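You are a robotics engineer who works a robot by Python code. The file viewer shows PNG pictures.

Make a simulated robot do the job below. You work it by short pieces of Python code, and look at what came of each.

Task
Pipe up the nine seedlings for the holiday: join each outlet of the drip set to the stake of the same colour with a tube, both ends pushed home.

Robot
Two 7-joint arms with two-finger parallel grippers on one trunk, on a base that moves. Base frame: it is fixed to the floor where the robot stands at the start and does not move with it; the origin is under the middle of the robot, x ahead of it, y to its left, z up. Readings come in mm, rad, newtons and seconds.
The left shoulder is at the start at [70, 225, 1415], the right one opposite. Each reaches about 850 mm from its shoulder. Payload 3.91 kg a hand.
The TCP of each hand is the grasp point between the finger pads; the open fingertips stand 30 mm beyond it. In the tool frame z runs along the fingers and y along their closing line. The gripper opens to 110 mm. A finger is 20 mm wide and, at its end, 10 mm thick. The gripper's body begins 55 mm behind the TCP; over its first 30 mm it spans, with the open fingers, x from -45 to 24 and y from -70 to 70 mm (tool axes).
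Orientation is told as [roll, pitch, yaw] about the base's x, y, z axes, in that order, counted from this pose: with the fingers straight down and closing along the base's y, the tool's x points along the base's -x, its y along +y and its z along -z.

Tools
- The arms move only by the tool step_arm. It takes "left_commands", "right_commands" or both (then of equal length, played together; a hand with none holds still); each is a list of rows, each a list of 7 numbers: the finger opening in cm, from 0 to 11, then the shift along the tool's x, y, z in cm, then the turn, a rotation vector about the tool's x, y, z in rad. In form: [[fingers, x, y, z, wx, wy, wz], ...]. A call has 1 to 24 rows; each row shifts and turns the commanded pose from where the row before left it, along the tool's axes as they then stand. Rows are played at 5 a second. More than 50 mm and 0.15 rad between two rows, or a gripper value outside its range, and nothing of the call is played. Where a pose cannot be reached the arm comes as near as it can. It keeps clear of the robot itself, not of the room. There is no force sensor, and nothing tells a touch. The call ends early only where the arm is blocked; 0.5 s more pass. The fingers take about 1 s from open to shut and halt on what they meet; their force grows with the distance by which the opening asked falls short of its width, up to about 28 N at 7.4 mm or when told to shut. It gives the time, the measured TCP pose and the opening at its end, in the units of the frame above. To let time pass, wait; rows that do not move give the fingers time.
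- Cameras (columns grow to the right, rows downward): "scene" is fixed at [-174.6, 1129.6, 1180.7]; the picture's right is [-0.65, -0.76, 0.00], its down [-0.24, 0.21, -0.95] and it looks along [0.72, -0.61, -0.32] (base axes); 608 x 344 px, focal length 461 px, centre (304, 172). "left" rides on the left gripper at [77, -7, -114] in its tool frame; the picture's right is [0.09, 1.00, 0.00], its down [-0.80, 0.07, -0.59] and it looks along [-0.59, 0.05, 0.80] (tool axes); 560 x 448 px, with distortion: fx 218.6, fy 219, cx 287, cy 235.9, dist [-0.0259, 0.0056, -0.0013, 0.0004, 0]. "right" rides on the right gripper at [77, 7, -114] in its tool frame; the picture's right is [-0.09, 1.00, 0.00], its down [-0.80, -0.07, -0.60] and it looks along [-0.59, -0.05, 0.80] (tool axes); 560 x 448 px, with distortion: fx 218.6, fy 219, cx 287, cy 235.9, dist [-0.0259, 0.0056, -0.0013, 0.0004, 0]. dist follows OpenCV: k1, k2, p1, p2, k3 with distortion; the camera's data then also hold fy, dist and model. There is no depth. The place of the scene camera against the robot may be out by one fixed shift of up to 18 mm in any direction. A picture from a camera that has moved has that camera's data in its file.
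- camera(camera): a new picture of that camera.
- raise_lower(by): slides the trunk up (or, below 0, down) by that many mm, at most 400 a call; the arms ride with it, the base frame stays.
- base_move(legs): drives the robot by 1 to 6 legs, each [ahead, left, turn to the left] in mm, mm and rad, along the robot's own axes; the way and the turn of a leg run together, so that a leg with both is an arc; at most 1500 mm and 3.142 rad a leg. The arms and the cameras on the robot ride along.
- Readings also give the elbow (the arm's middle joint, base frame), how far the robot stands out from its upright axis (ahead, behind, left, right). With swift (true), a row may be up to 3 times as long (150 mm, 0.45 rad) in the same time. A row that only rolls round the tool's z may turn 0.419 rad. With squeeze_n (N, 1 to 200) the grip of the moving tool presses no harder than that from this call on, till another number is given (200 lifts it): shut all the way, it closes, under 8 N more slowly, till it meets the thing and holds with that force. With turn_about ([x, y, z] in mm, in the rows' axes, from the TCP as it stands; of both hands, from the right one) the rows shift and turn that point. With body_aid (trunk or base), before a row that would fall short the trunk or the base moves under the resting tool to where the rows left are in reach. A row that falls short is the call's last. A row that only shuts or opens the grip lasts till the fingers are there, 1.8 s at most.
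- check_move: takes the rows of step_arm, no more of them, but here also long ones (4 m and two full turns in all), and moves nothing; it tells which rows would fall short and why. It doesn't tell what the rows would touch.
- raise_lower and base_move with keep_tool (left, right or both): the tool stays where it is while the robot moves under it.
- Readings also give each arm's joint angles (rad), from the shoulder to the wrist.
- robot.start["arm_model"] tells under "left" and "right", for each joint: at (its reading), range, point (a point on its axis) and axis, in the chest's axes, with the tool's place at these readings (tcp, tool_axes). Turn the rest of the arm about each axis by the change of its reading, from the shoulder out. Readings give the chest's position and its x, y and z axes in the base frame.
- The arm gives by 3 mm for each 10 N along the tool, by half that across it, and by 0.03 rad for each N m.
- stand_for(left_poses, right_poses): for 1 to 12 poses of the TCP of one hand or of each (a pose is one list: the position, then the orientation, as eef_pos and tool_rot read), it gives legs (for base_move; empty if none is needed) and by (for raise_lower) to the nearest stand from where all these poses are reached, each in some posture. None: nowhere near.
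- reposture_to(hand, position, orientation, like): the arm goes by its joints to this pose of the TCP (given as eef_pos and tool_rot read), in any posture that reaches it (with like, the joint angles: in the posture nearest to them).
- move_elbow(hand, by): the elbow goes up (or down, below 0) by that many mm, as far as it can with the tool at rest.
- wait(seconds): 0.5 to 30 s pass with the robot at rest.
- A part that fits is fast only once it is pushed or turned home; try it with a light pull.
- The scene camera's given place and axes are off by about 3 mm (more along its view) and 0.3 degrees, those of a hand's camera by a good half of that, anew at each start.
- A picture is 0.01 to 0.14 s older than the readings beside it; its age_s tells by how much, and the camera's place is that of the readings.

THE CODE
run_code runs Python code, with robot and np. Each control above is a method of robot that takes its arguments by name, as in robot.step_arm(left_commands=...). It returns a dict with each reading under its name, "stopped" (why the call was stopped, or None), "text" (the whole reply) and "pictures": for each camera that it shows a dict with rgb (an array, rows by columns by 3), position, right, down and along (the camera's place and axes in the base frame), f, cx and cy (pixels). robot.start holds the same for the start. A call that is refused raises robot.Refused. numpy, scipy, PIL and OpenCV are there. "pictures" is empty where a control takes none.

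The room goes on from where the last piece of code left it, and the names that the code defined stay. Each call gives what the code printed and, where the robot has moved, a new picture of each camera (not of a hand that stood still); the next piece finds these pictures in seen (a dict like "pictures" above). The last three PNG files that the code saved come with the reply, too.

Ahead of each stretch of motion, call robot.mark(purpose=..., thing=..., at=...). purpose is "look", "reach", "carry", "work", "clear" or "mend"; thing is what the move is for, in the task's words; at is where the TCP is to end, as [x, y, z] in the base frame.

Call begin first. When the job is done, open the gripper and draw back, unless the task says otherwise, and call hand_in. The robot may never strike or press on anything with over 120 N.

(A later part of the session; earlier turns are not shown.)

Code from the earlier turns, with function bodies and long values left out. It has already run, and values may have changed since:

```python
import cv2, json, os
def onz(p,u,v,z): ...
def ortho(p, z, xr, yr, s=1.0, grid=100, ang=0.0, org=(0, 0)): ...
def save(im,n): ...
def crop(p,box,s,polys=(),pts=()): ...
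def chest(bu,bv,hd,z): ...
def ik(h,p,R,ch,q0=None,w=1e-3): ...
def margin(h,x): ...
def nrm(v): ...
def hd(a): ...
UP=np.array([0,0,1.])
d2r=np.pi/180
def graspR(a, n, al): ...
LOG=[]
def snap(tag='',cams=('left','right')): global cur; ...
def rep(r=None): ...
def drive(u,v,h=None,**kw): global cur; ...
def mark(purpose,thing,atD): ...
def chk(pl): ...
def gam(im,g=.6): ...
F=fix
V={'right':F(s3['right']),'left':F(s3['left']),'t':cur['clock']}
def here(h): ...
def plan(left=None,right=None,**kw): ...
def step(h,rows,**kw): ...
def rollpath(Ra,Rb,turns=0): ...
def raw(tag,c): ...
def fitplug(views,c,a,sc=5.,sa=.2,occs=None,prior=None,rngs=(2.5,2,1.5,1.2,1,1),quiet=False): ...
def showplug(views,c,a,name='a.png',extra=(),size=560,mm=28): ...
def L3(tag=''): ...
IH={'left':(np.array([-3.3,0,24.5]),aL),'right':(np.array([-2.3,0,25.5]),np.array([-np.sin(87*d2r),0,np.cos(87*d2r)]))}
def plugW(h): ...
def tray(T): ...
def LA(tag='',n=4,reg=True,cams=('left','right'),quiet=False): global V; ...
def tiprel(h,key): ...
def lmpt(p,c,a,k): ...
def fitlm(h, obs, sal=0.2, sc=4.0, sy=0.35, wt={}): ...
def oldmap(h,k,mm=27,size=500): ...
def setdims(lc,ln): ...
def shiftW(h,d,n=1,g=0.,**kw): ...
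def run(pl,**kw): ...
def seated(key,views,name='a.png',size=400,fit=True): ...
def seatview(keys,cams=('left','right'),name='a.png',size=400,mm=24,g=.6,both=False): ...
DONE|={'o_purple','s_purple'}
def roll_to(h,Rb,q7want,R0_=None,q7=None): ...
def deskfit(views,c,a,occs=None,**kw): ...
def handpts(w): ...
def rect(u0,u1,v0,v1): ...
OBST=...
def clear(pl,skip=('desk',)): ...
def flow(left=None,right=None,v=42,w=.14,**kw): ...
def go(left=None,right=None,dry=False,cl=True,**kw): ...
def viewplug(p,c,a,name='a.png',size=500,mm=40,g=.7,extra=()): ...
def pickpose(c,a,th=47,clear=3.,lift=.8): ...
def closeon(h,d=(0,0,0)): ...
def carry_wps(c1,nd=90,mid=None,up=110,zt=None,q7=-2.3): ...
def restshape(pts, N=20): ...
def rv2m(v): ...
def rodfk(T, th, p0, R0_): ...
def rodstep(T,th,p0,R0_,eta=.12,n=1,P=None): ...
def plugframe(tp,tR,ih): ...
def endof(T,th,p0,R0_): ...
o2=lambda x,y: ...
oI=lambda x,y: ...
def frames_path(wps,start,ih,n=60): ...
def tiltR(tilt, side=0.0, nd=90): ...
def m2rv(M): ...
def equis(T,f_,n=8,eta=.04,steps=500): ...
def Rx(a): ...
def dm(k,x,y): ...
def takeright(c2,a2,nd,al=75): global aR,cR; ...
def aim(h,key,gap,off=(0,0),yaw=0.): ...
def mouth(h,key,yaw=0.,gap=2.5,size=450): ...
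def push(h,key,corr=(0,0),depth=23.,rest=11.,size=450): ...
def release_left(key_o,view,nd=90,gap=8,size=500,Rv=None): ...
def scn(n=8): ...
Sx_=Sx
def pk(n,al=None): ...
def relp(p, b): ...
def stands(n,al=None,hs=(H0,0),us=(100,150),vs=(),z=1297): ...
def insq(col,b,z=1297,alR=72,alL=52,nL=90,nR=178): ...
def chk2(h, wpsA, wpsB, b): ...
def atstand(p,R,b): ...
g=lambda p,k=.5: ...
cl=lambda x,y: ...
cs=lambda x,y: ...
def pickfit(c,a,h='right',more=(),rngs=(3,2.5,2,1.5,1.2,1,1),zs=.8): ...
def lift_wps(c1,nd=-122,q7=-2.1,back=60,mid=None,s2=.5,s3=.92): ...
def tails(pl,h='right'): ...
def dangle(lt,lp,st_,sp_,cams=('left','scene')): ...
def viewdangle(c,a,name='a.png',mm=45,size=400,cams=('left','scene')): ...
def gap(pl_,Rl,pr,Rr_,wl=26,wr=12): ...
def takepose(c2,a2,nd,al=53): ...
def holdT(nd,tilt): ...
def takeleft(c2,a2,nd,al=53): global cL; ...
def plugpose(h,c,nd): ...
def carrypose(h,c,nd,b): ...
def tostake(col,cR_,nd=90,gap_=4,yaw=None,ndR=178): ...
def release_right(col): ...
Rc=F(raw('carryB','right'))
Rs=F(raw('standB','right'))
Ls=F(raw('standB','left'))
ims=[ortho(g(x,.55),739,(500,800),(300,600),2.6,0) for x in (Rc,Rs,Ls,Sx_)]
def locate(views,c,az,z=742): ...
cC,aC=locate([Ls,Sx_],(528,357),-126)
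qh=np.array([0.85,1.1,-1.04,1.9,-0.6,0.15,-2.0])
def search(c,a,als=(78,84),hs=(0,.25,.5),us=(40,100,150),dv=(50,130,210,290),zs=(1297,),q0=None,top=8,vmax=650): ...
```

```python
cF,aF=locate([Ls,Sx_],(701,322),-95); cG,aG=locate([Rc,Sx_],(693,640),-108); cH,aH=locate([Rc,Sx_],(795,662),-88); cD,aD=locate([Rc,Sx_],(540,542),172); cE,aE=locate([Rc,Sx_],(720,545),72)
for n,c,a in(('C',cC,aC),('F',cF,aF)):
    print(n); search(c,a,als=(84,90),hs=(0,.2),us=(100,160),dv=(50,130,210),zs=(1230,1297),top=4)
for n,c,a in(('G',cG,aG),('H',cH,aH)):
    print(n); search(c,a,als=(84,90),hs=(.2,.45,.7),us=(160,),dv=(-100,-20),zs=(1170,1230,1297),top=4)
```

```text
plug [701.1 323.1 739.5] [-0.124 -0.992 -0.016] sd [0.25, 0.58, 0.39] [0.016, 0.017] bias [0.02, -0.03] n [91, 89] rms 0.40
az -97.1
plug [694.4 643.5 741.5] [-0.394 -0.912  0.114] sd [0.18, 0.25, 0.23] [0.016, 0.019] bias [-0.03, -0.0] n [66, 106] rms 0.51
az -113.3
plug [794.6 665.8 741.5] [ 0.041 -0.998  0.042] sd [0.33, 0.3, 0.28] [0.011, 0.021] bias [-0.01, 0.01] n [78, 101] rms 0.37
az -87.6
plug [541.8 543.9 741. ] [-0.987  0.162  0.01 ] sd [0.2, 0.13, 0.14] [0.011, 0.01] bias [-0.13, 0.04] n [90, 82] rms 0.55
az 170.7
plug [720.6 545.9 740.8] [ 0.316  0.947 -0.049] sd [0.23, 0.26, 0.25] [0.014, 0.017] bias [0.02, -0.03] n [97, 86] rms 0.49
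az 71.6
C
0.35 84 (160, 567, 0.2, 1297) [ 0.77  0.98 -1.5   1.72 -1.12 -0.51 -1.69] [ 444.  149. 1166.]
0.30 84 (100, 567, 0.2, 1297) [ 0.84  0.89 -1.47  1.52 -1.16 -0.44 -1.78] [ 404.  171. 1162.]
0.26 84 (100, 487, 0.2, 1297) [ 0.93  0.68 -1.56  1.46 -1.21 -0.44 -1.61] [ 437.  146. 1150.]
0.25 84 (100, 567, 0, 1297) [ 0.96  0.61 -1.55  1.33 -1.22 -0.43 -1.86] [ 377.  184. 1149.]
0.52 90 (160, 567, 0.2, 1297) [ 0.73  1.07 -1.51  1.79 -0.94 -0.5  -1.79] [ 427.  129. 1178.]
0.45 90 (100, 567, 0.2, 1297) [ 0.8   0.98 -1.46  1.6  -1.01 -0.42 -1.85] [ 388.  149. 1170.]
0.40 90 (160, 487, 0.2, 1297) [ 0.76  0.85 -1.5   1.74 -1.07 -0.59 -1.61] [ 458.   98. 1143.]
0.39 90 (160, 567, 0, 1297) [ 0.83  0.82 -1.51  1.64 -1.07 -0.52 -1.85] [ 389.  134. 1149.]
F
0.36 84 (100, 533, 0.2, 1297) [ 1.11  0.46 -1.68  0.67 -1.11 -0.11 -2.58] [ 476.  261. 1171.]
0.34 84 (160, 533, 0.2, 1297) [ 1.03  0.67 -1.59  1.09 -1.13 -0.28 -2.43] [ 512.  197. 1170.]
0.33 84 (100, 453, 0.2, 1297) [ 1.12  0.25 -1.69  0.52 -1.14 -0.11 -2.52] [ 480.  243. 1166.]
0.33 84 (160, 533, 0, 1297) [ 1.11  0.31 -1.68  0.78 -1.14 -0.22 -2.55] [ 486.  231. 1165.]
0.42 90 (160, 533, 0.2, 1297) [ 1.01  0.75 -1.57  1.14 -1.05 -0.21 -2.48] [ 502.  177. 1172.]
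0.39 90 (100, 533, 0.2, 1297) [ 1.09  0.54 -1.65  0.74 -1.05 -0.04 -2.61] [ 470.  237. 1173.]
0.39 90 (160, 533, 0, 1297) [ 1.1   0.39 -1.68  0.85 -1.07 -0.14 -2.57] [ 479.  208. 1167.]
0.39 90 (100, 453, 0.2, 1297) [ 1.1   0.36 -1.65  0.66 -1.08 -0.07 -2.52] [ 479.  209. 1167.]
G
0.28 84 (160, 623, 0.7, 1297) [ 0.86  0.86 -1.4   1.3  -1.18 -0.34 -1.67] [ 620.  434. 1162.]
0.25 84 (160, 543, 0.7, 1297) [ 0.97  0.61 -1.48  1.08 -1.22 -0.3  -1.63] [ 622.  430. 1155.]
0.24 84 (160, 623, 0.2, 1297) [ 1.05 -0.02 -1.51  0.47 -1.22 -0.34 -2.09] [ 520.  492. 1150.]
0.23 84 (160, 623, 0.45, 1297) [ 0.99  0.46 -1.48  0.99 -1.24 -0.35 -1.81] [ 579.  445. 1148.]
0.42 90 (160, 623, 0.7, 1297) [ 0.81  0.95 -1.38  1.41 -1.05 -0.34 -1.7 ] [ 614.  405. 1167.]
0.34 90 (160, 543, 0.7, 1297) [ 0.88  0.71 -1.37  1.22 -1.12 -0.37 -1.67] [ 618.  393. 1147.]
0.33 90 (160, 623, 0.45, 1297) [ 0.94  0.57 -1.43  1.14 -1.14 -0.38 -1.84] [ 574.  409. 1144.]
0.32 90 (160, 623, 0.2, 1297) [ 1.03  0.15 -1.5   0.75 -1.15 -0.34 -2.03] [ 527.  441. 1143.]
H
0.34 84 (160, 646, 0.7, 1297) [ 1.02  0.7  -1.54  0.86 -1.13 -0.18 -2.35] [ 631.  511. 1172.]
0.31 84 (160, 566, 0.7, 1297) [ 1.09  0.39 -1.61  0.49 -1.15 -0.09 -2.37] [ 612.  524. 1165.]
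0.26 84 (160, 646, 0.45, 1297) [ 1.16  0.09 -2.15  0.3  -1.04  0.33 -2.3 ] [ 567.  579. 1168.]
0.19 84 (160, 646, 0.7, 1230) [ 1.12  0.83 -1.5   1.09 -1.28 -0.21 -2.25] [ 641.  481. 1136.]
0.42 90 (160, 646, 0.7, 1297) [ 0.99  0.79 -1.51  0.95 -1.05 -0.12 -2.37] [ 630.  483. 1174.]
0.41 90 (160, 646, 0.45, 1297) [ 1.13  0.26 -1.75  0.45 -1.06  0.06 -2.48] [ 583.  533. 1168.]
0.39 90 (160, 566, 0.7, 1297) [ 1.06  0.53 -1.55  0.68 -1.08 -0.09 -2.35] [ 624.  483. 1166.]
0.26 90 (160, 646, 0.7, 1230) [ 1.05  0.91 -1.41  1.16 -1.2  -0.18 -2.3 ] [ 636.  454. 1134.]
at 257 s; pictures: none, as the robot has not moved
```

```python
def holdpose(ih,c1,nd,tilt):
    sv=IH.get('right'); IH['right']=ih; R=holdT(nd,tilt); IH['right']=sv; return np.array(c1,float)-R@ih[0],R
def joint(c,a,al,bs,holds,nds=(-122,),az=0,top=8,z=1297,q0=None,nl=80):
    p,R,ih=pickpose(c,a,al); out=[]
    for b in bs:
        ch=chest(*b,z); x,e,pts=ik('right',p,R,ch,np.array([.9,.5,-1.4,1.2,-1.,-.4,-1.8]) if q0 is None else q0)
        if e>.005: continue
        for hu,dv in holds:
          for nd in nds:
            c1=np.array([hu,b[1]+dv,1070.]); ph,Rh=holdpose(ih,c1,nd,15); x2,e2,_=ik('right',ph,Rh,ch,np.array([.9,1.,-1.1,2,-.6,.2,-1.9]))
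            g2,Rg,_=takepose(c1+70*hd(az*d2r)-[0,0,210],nrm(-UP-.25*hd(az*d2r)),nl); x3,e3,_=ik('left',g2,Rg,ch,np.array([1.4,.5,-2,1.2,-.4,.8,-2.1]))
            if max(e2,e3)<.005: ms=[margin('right',x).min(),margin('right',x2).min(),margin('left',x3).min()]; out.append((min(ms),np.round(ms,2).tolist(),b,c1[:2].tolist(),nd,x,x2,x3))
    for o in sorted(out,key=lambda t:-t[0])[:top]: print(*o[1:5],*[np.array2string(x,precision=1) for x in o[5:]])
joint(cC,aC,86,[(u,v,h) for u in(100,140) for v in(440,520) for h in(0,.15)],[(540,-130),(570,-130),(570,-70),(600,-130),(600,-70)],nds=(-122,-110))
```

```text
[0.3, 0.3, 0.31] (140, 520, 0.15) [540.0, 390.0] -110 [ 0.8  0.8 -1.5  1.6 -1.2 -0.5 -1.7] [ 0.7  1.7 -1.6  2.2  0.4  0.7 -1.9] [ 1.2 -0.1 -2.   0.8 -0.5  0.9 -2.2]
[0.3, 0.32, 0.36] (140, 520, 0.15) [570.0, 450.0] -110 [ 0.8  0.8 -1.5  1.6 -1.2 -0.5 -1.7] [ 0.6  1.5 -1.4  2.2  0.3  0.5 -1.9] [ 1.2 -0.  -2.1  0.7 -0.4  1.  -2.1]
[0.24, 0.25, 0.58] (140, 520, 0) [540.0, 390.0] -122 [ 0.9  0.6 -1.5  1.5 -1.2 -0.5 -1.7] [ 0.6  1.6 -1.4  2.3  0.4  0.4 -1.9] [ 1.2  0.2 -2.   1.  -0.4  0.7 -2. ]
[0.24, 0.37, 0.58] (140, 520, 0) [540.0, 390.0] -110 [ 0.9  0.6 -1.5  1.5 -1.2 -0.5 -1.7] [ 0.6  1.5 -1.3  2.1  0.2  0.6 -1.9] [ 1.2  0.2 -2.   1.  -0.4  0.7 -2. ]
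[0.24, 0.32, 0.49] (140, 520, 0) [570.0, 390.0] -122 [ 0.9  0.6 -1.5  1.5 -1.2 -0.5 -1.7] [ 0.5  1.5 -1.3  2.2  0.3  0.4 -1.9] [ 1.2  0.1 -2.   0.8 -0.4  0.9 -2. ]
[0.24, 0.45, 0.49] (140, 520, 0) [570.0, 390.0] -110 [ 0.9  0.6 -1.5  1.5 -1.2 -0.5 -1.7] [ 0.6  1.4 -1.2  2.1  0.1  0.6 -1.8] [ 1.2  0.1 -2.   0.8 -0.4  0.9 -2. ]
[0.24, 0.28, 0.55] (140, 520, 0) [570.0, 450.0] -122 [ 0.9  0.6 -1.5  1.5 -1.2 -0.5 -1.7] [ 0.4  1.3 -1.1  2.2  0.2  0.2 -1.9] [ 1.3  0.2 -2.   1.  -0.4  0.9 -2.1]
[0.24, 0.4, 0.55] (140, 520, 0) [570.0, 450.0] -110 [ 0.9  0.6 -1.5  1.5 -1.2 -0.5 -1.7] [ 0.6  1.3 -1.2  2.1  0.   0.5 -1.9] [ 1.3  0.2 -2.   1.  -0.4  0.9 -2.1]
at 257 s; pictures: none, as the robot has not moved
```

```python
bC=(140,510,.03); p,R,ih=pickpose(cC,aC,86); tp,tR=here('right')
pT=np.array([400,-420,925.]); RT=graspR(-UP,hd(-150*d2r),35*d2r); f,ro=rollpath(tR,RT)
wR=[(.35,tp-tR[:,2]*55+[-5,0,0],tR,2.4),(1,pT,RT,2.6)]
p1,R1=atstand(pT,RT,bC); pre=p-R[:,2]*55; f2,ro2=rollpath(R1,R); print(p1,ro2)
wB=[(.6,pre+[0,25,50],f2(.8),2.6),(1,pre,R,2.6)]
chk2('right',wR,wB+[],bC)
RL=graspR(-UP,hd(66*d2r),52*d2r); pL=np.array([590,-385,1000.]); wL=[(.7,pL,RL,3.2),(1,None,None,3.2)]; print(atstand(pL,RL,bC)[0],gap(pL,RL,pT,RT))
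print('lamp',onz(F(raw('holdB','right')),152,55,745))
```

```text
[496.8 545.3 925. ] -0.015568677981784955
9 8
rows 17 | every row is in reach
right 0 e0.000 [ 0.37  0.59 -1.45  1.69  0.57 -0.62 -2.4 ] [  68. -719. 1055.]
right 4 e0.000 [ 0.37  0.79 -1.47  2.06  0.5  -0.79 -2.5 ] [  36. -756. 1085.]
right 8 e0.000 [ 0.47  0.66 -1.11  2.12 -0.76 -0.9  -1.9 ] [  83. -744. 1078.]
right 12 e0.000 [ 0.61  0.65 -1.02  2.03 -1.32 -0.76 -1.57] [ 111. -754. 1097.]
right 16 e0.000 [ 0.9   0.66 -1.37  1.67 -1.44 -0.53 -1.56] [ 154. -773. 1144.]
right 17 e0.000 [ 0.89  0.65 -1.39  1.63 -1.42 -0.54 -1.58] [ 155. -769. 1140.]
[ 656.   654.8 1000. ] 151 L[-10.0, 23.0, 30.0] R[10.0, 16.0, 30.0]
lamp [ 633.8 1163.7  745. ]
at 257 s; pictures: scene
```

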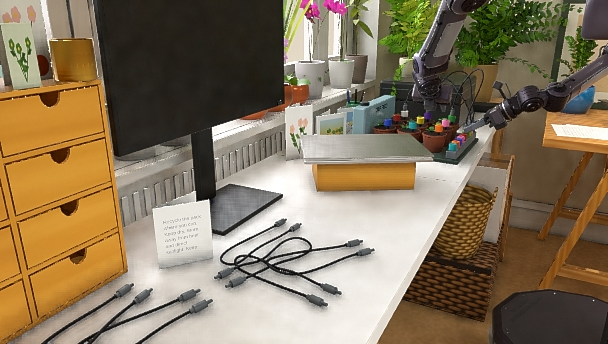

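```python
A1=F(raw('holdI2','right')); A2=F(raw('holdB','right')); A3=F(raw('holdB2','right'))
save(np.hstack([crop(g(A1,.7),(80,60,240,220),5),crop(g(A3,.7),(100,0,260,160),5)]),'a.png'); save(crop(g(A2,.7),(60,0,220,100),6),'b.png')
print(A1['position'],A2['position'],A3['position'])
```

```text
[ 479.9 -696.6 1190.1] [ 575.2  203.  1197.6] [ 598.3  254.4 1219.9]
at 257 s; pictures: a.png, b.png
```

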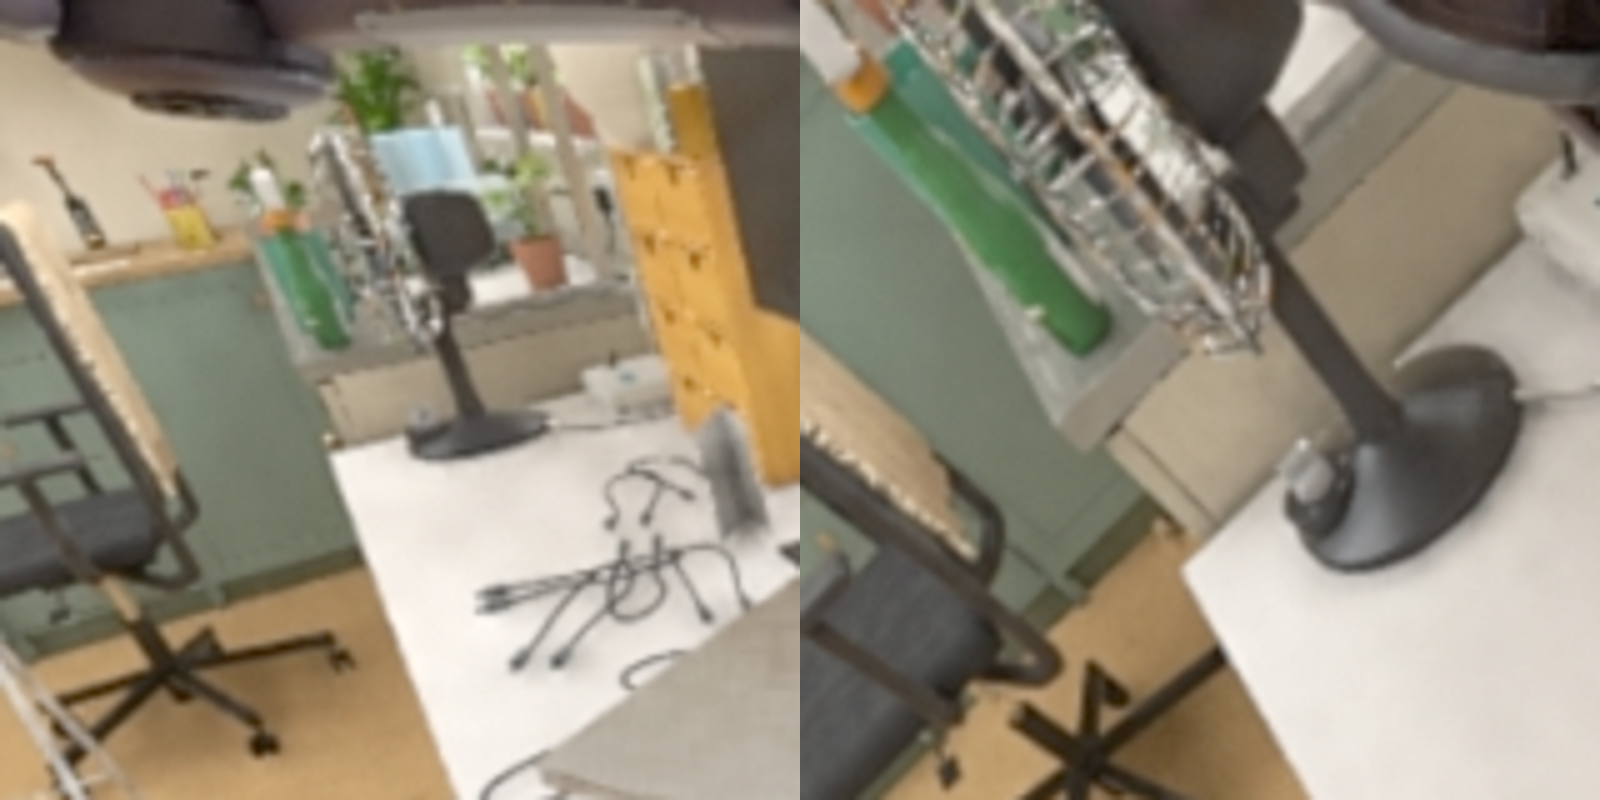

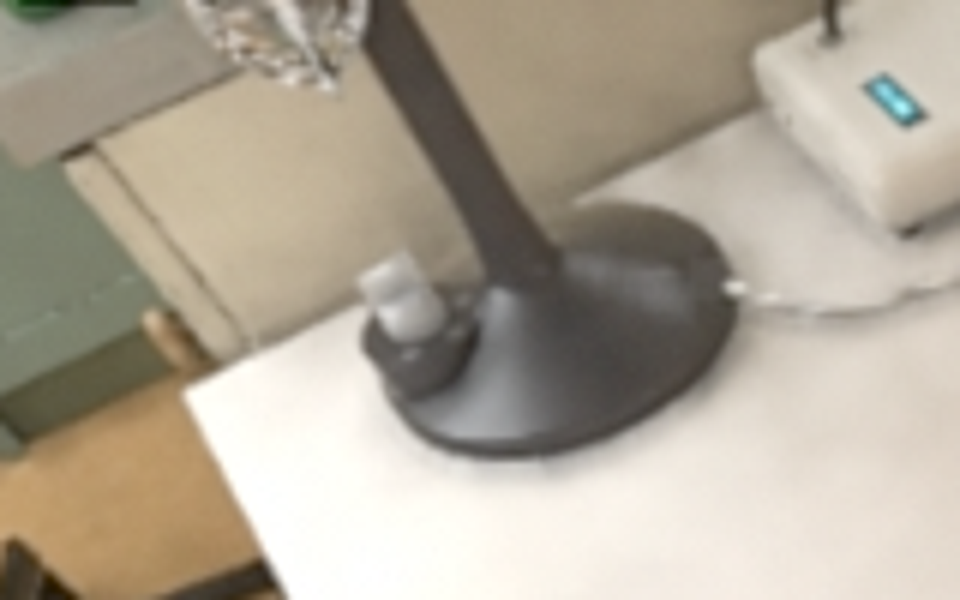

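```python
OBST['fan']=(rect(490,720,1000,1330),735,1190)
mark('clear','plug in the green outlet',pT)
if go(wL,wR,v=30,w=.11): L3('afterG'); rep()
```

```text
left clearance {'pots': '34@0'}
right clearance {'pots': '32@0'}
rows 12 | every row is in reach
left [ 589.3 -386.5  998.8] z [-0.32 -0.72 -0.62] w 31.7 q [1.578, 0.901, -1.983, 1.569, -0.506, 0.684, -2.262] el [ 473.4    8.4 1288.2]
right [ 402.8 -420.1  925.7] z [ 0.49  0.28 -0.83] w 25.6 q [0.496, 0.616, -1.08, 2.115, -0.901, -0.899, -1.822] el [  94.7 -735.4 1078.6]
base [59.745, -306.85, -0.39] chest z 1297.0 stopped None t 260.3
at 260 s; pictures: scene, right, left
```

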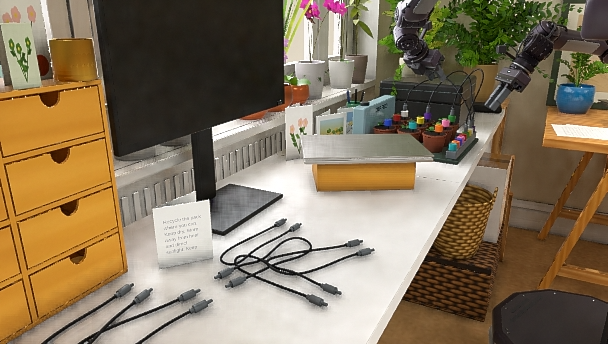

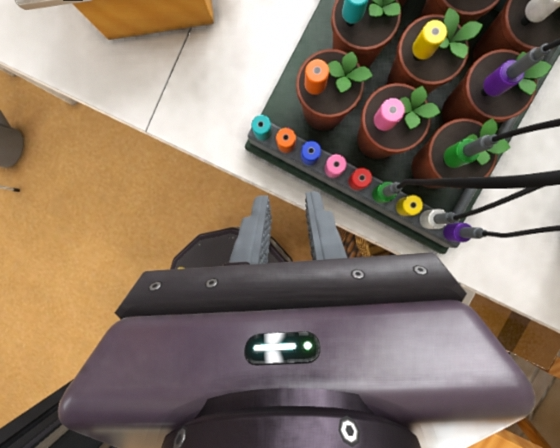

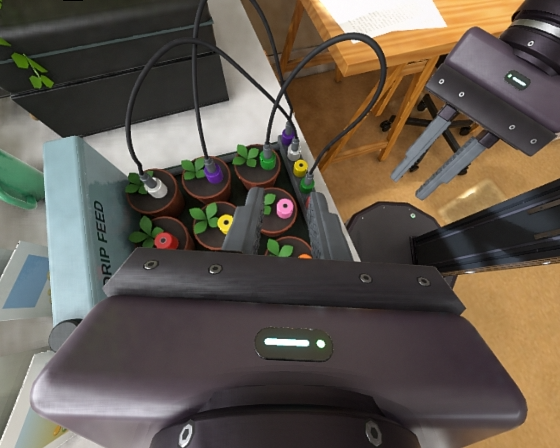

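```python
mark('reach','top tube of the heap',p); drive(*bC); rep(); LA('standC',n=3,reg=False); V['scene']=scn(2)
cC,aC=pickfit(cC,aC,more=[V['left']],rngs=(4,3,2.5,2,1.5,1.2,1,1))
save(np.hstack([ortho(g(V[k],.55),739,(500,800),(300,600),2.6,0) for k in('left','right')]),'b.png')
```

```text
left [657.7 650.  999.7] z [-0.   -0.79 -0.62] w 31.7 q [1.578, 0.901, -1.983, 1.569, -0.506, 0.684, -2.262] el [ 393.4  967.6 1291.5]
right [500.3 546.  925.6] z [ 0.33  0.45 -0.83] w 25.6 q [0.496, 0.616, -1.082, 2.114, -0.899, -0.899, -1.824] el [ 346.   132.9 1075.4]
base [136.527, 506.275, 0.028] chest z 1296.7 stopped None t 265.6
plug [529.8 356.7 740.8] [-0.58  -0.814 -0.019] sd [0.37, 0.64, 0.7] [0.028, 0.017] bias [-0.0, 0.02] n [2, 90] rms 0.22
tcp [498.9 545.3 925.7] lowest corner 171.4 in tool [-214.8  136.3   77.3] az -125.5
at 266 s; pictures: scene, right, left, a.png, b.png
```

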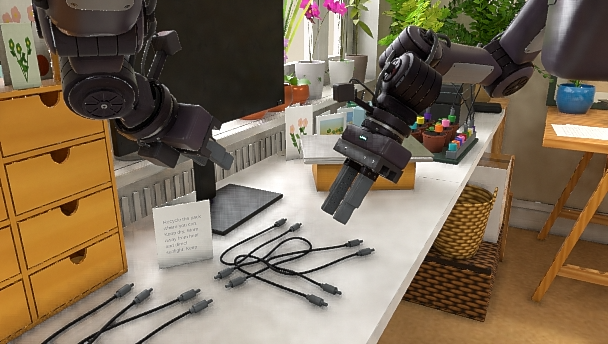

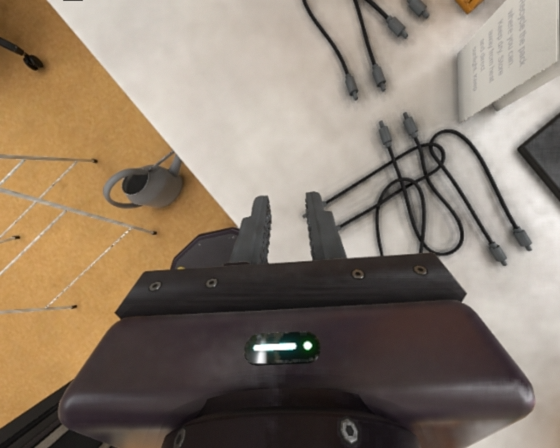

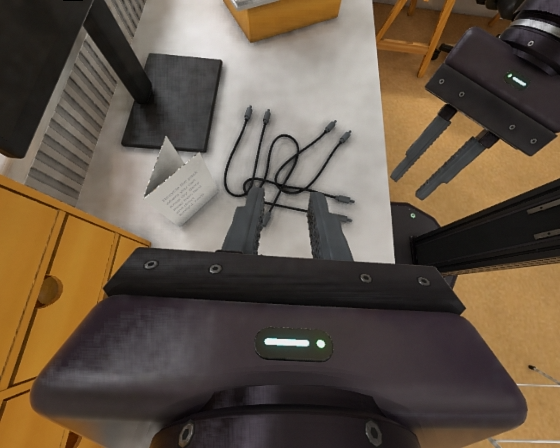

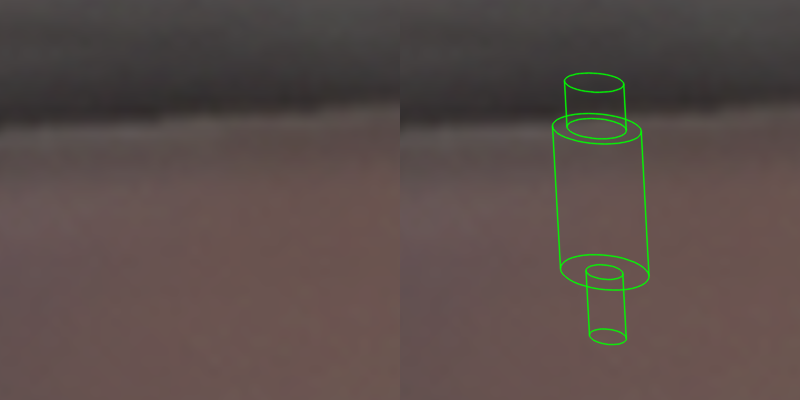

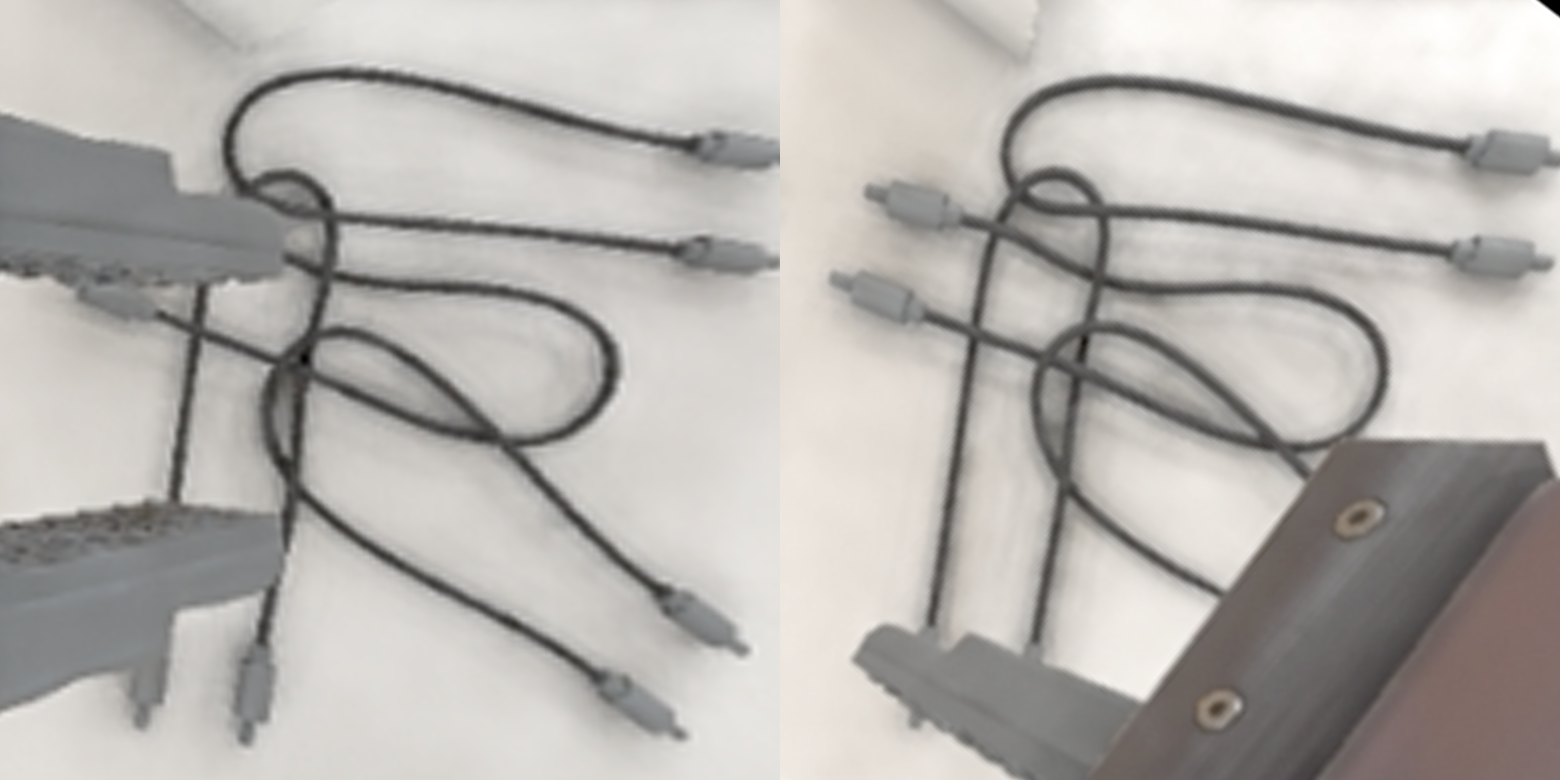

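```python
def prepick(c,a,al,name,q7=None,mid=(0,25,50),back=50,left=None,clear_=4.):
    p,R,ih=pickpose(c,a,al,clear=clear_); tp,tR=here('right'); f2,ro2=rollpath(tR,R) if q7 is None else roll_to('right',R,q7); pre=p-R[:,2]*back
    mark('reach',name,p); old=V['left']
    r=chk(plan(right=[(.5,pre+mid,f2(.8),2.6),(.85,pre,R,2.6),(1,p,R,2.6)]))
    if 'every row' not in r['text']: return c,a
    if go(left,[(.6,pre+mid,f2(.8),2.6),(1,pre,R,2.6)],v=34,w=.12):
        LA('pre',n=3,reg=False); return pickfit(c,a,more=[old])
    return c,a
def atpick(c,a,al,clear_=4.):
    p,R,ih=pickpose(c,a,al,clear=clear_,lift=2.2); Rp=V['right']
    run(plan(right=[(1,p,R,2.6)],v=16)); LA('at',n=3,reg=False,cams=('right',)); c,a=pickfit(c,a,more=[Rp]); p,R,ih=pickpose(c,a,al,clear=clear_); d=p-V['right']['tp']; IH['right']=ih; print('to go',d,ih); rep(); return c,a,d
cC,aC=prepick(cC,aC,86,'plug of the top tube')
```

```text
rows 9 | every row is in reach
right clearance {}
rows 9 | every row is in reach
plug [529.  357.5 742.2] [-0.585 -0.808 -0.072] sd [0.23, 0.29, 0.65] [0.012, 0.005] bias [-0.07, -0.04] n [101, 85] rms 0.67
tcp [534.9 362.1 815. ] lowest corner 49.4 in tool [-1.9 -2.3 73.1] az -125.9
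at 268 s; pictures: scene, right, a.png
```

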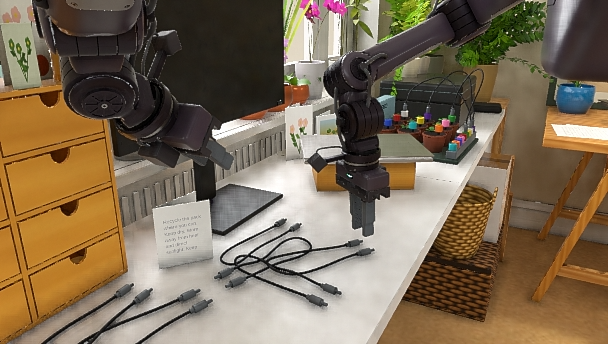

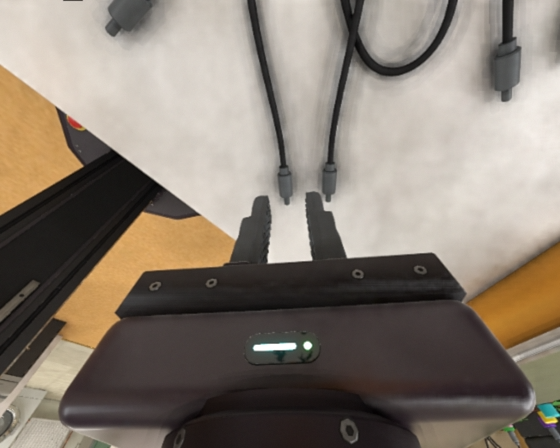

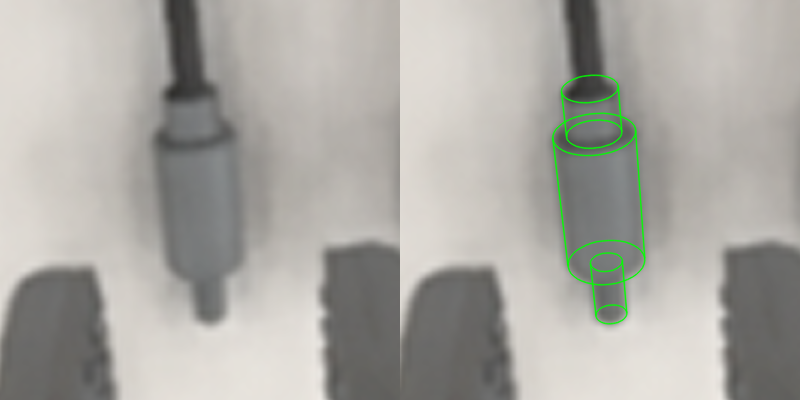

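```python
cC,aC,d=atpick(cC,aC,86)
```

```text
plug [528.3 356.7 740.1] [-0.586 -0.808 -0.058] sd [0.31, 0.37, 0.79] [0.01, 0.003] bias [-0.11, -0.02] n [86, 102] rms 0.65
tcp [531.8 363.2 767.7] lowest corner 2.0 in tool [-5.3  1.  28. ] az -125.9
to go [-0.7 -2.6 -1.3] (array([-3. , -0. , 26.6]), array([-1. , -0. ,  0.1]))
left [658.3 648.2 999.9] z [-0.   -0.79 -0.62] w 31.7 q [1.58, 0.902, -1.981, 1.573, -0.508, 0.684, -2.262] el [ 392.9  965.6 1288.1]
right [532.8 363.1 766.8] z [-0.04 -0.06 -1.  ] w 25.6 q [0.967, 0.607, -1.641, 1.525, -1.183, -0.473, -1.628] el [ 428.   138.  1147.8]
base [136.527, 506.275, 0.028] chest z 1295.7 stopped None t 269.4
at 269 s; pictures: scene, right, a.png
```

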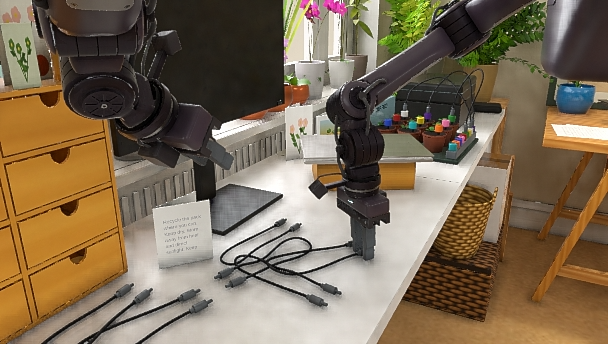

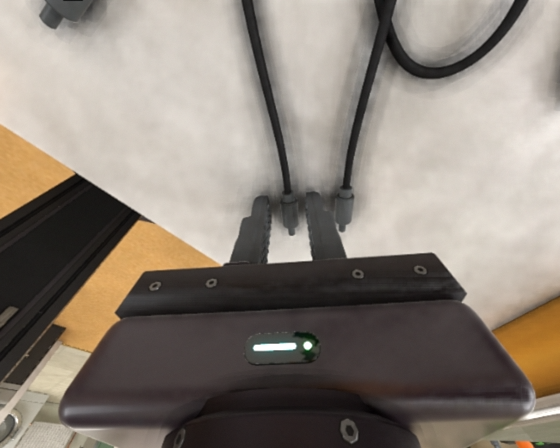

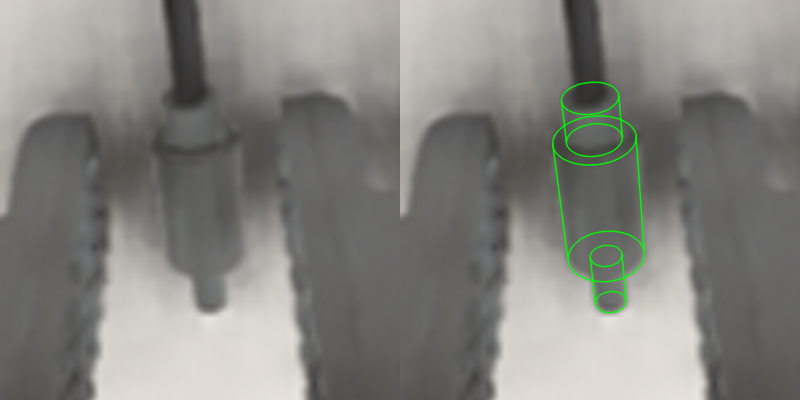

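```python
closeon('right',(-.3,-2.1,-1.2))
def lift2(c1,nd,tilt,p1,p2,q7=-1.9,s=((.05,.05),(.45,.45),(.85,.85))):
    tp,tR=here('right'); ph,Rh=holdpose(IH['right'],c1,nd,tilt); f,ro=roll_to('right',Rh,q7); print('roll %.2f'%ro); p2=np.array(p2,float)
    return [(.06,tp+[0,0,20],tR,0),(.28,np.array(p1,float),f(*s[0]),0),(.58,p2,f(*s[1]),0),(.82,(p2+3*ph)/4+[0,0,10],f(*s[2]),0),(1,ph,Rh,0)]
def pretake(cp,nd=78,back=110,tl=(0,0)):
    g2,Rg,_=takepose(np.array(cp,float),nrm([tl[0],tl[1],-1]),nd); return g2-Rg[:,2]*back+hd(nd*d2r)*25-[0,0,15],Rg
wR=lift2((570,420,1075),-115,15,(520,350,910),(520,360,1045)); pL,RL=pretake((640,425,865),tl=(-.2,0)); print(pL)
wL=[(.45,None,None,3.2),(1,pL,RL,3.2)]
pl,sw=flow(wL,wR,v=34,w=.11); clear(pl); chk(pl); tails(pl); print([gap(a,b,c,d,32,12)[:3] for a,b,c,d in zip(*pl[1]['left'],*pl[1]['right'])])
```

```text
width 11.8
roll 0.03
[682.6 551.8 928.1]
left clearance {}
right clearance {}
rows 20 | every row is in reach
[532. 360. 766.] tail az 54 el 3 y [0.81, -0.59, 0.0] z [-0.04, -0.06, -1.0]
[531. 359. 800.] tail az 54 el 4 y [0.81, -0.59, 0.0] z [-0.04, -0.05, -1.0]
[523. 353. 866.] tail az 54 el 5 y [0.81, -0.59, -0.01] z [-0.02, -0.02, -1.0]
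[520. 350. 933.] tail az 54 el 10 y [0.81, -0.59, -0.02] z [0.01, 0.05, -1.0]
[520. 353. 990.] tail az 53 el 22 y [0.81, -0.58, -0.07] z [0.09, 0.24, -0.97]
[ 520.  357. 1028.] tail az 50 el 34 y [0.81, -0.57, -0.12] z [0.17, 0.43, -0.89]
[ 521.  363. 1053.] tail az 47 el 45 y [0.82, -0.55, -0.16] z [0.24, 0.59, -0.77]
[ 532.  372. 1069.] tail az 40 el 57 y [0.83, -0.52, -0.2] z [0.3, 0.73, -0.61]
[ 545.  383. 1080.] tail az 26 el 67 y [0.85, -0.48, -0.23] z [0.35, 0.83, -0.43]
[ 556.  392. 1082.] tail az -4 el 74 y [0.87, -0.43, -0.25] z [0.38, 0.9, -0.22]
[ 560.  396. 1081.] tail az -25 el 75 y [0.88, -0.41, -0.26] z [0.39, 0.91, -0.12]
['185', '179', '171', '168', '173', '186', '205', '234', '263', '263', '258', '253', '248', '241', '233', '226', '218', '207', '197', '191', '190']
at 270 s; pictures: scene, right
```

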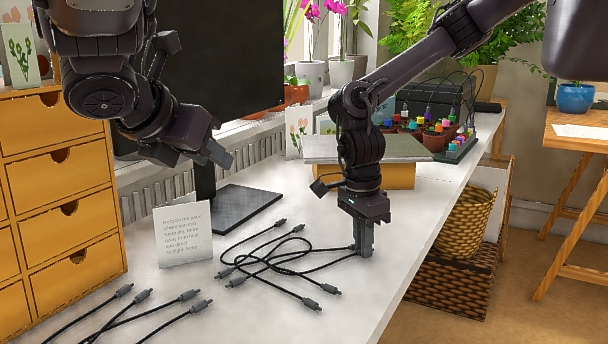

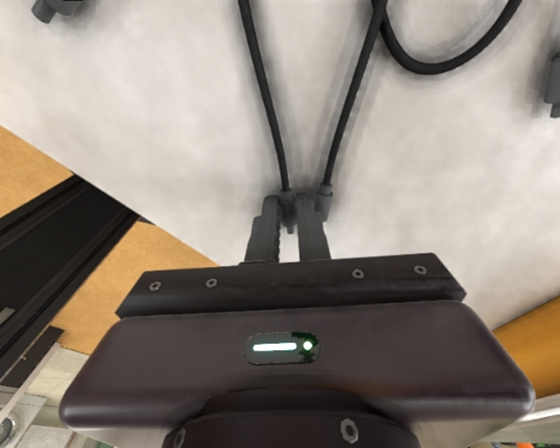

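```python
mark('carry','tube for the yellow seedling',wR[-1][1])
if go(wL,wR,cl=False,v=34,w=.11):
    cur=robot.wait(seconds=1.5); L3('holdC'); rep()
```

```text
rows 20 | every row is in reach
left [684.2 552.2 928. ] z [-0.27 -0.78 -0.56] w 31.7 q [1.4, 0.372, -2.042, 0.986, -0.49, 1.028, -2.25] el [ 479.8  838.9 1240.2]
right [ 562.6  394.9 1081.6] z [ 0.39  0.91 -0.12] w 11.8 q [1.012, 1.464, -1.679, 2.196, 0.19, 0.412, -1.829] el [ 263.1   -4.7 1270.5]
base [136.527, 506.275, 0.028] chest z 1299.3 stopped None t 277.1
at 278 s; pictures: scene, right, left
```

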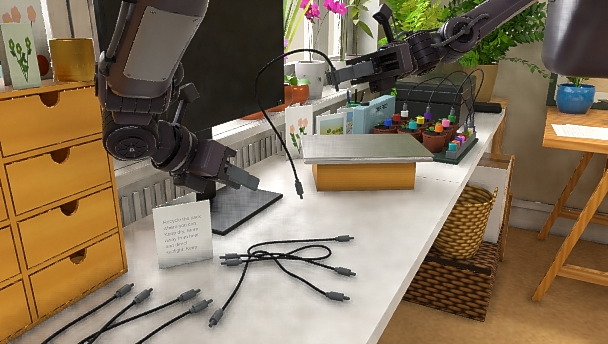

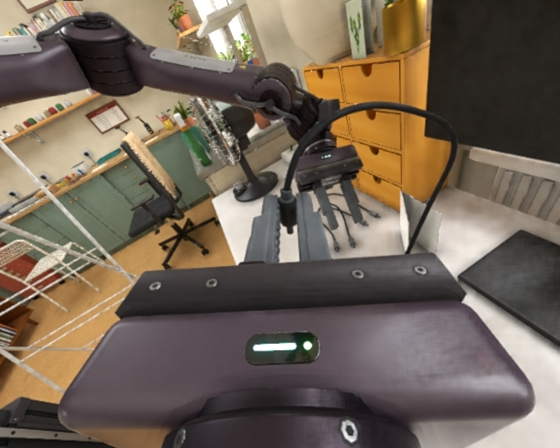

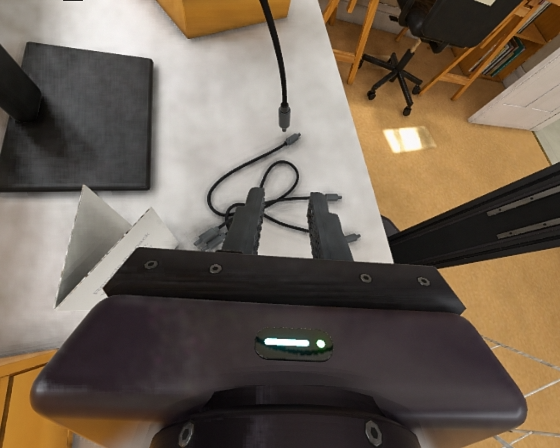

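```python
Sx2=scn(6); V['scene']=Sx2
save(crop(g(Sx2,.6),(190,215,380,335),8),'b.png')
save(np.hstack([ortho(g(x,.55),739,(480,820),(280,740),1.7,100) for x in(V['left'],Sx2)]),'c.png')
c2,a2=dangle((284,103),(284,132),(296,178),(302,199)); viewdangle(c2,a2); print(c2-plugW('right')[0])
```

```text
ends [651.7 405.9 886.2] [640.6 404.1 845.1] [0.0, 0.0] [0.7, 0.7]
plug [646.9 404.9 867.6] [-0.242 -0.068 -0.968] sd [0.1, 0.24, 0.25] [0.011, 0.007] bias [0.01, -0.13] n [84, 95] rms 0.45
[  74.9  -14.3 -208.2]
at 283 s; pictures: b.png, c.png, a.png
```

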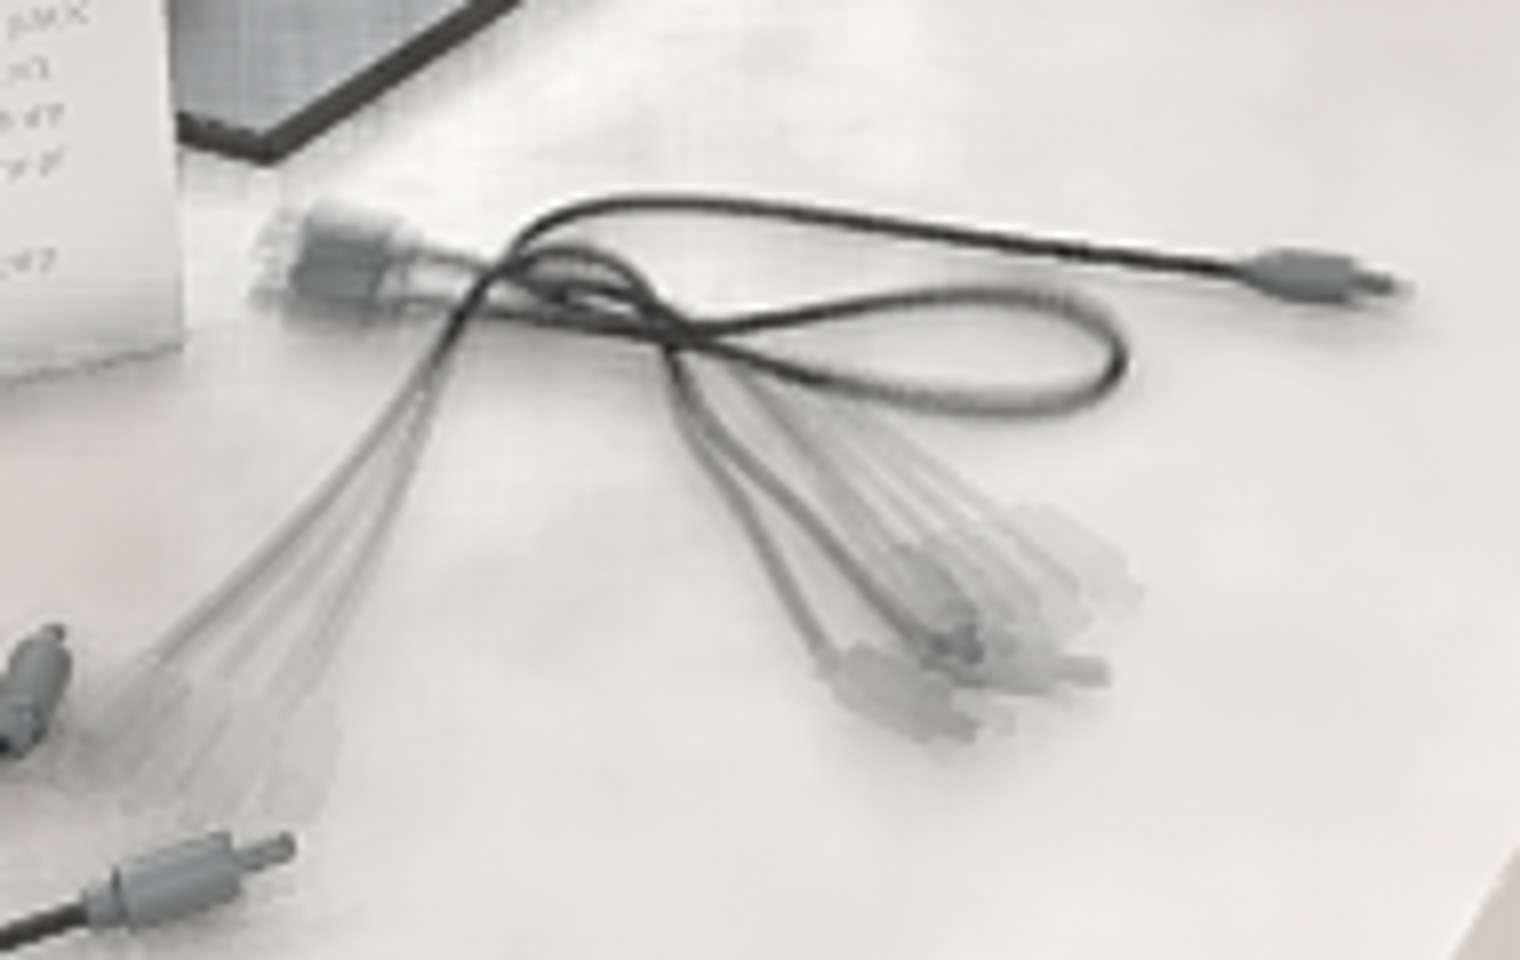

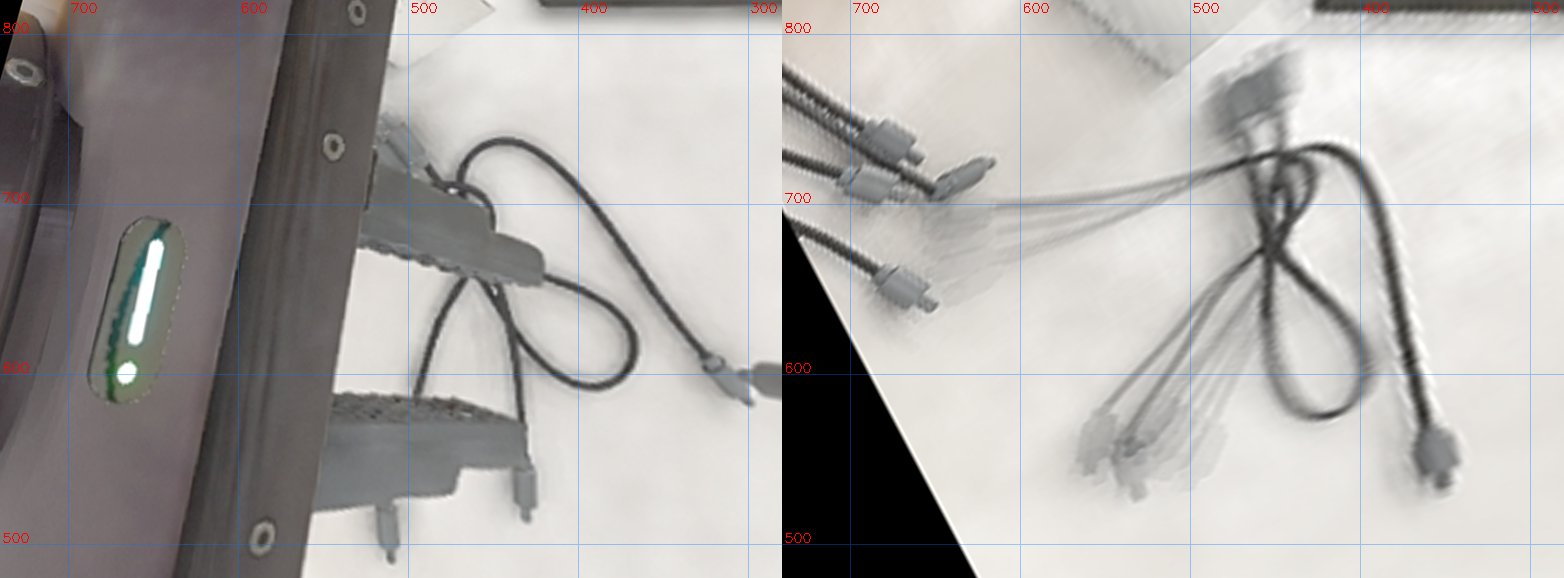

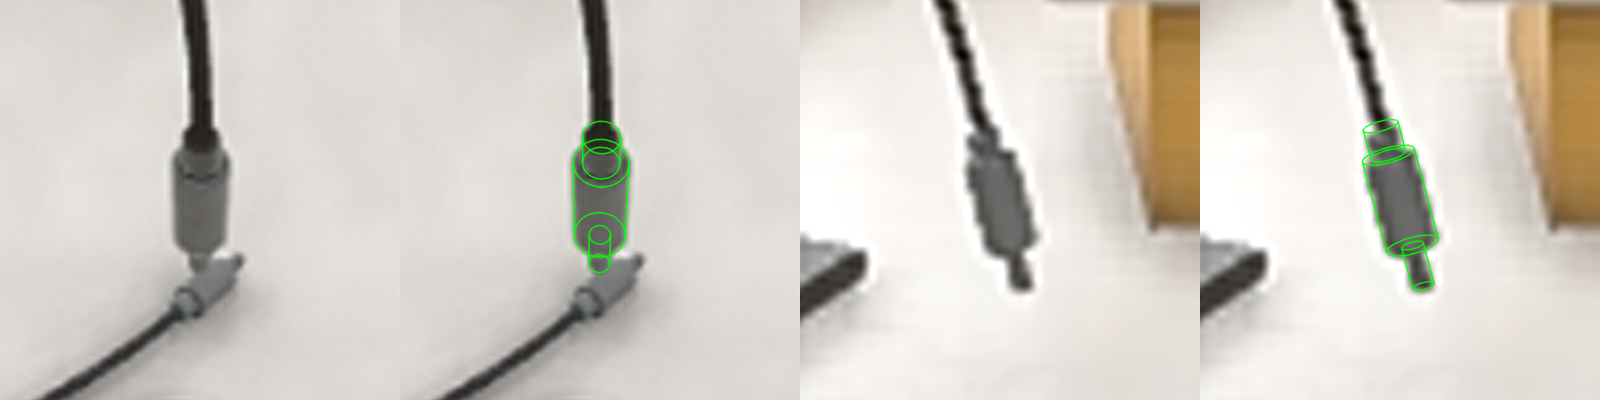

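```python
ims=[]
for i in range(4):
    s=snap('mv',('scene',))['scene']; ims.append(s['rgb'][190:344,0:400]); print(LOG[-1][1].get('clock'))
ims=[cv2.resize(gam(x,.7),None,fx=2,fy=2,interpolation=cv2.INTER_CUBIC) for x in ims]
save(np.vstack([np.hstack(ims[:2]),np.hstack(ims[2:])]),'a.png')
o=[l for l in LOG if l[0]=='sc'][-6:]; ims=[cv2.resize(gam(l[2]['scene']['rgb'][190:344,0:400],.7),None,fx=2,fy=2,interpolation=cv2.INTER_CUBIC) for l in o]; print([l[1].get('clock') for l in o])
save(np.vstack([np.hstack(ims[i:i+2]) for i in(0,2,4)]),'b.png')
```

```text
277.1
277.1
277.1
277.1
[277.1, 277.1, 277.1, 277.1, 277.1, 277.1]
at 288 s; pictures: a.png, b.png
```

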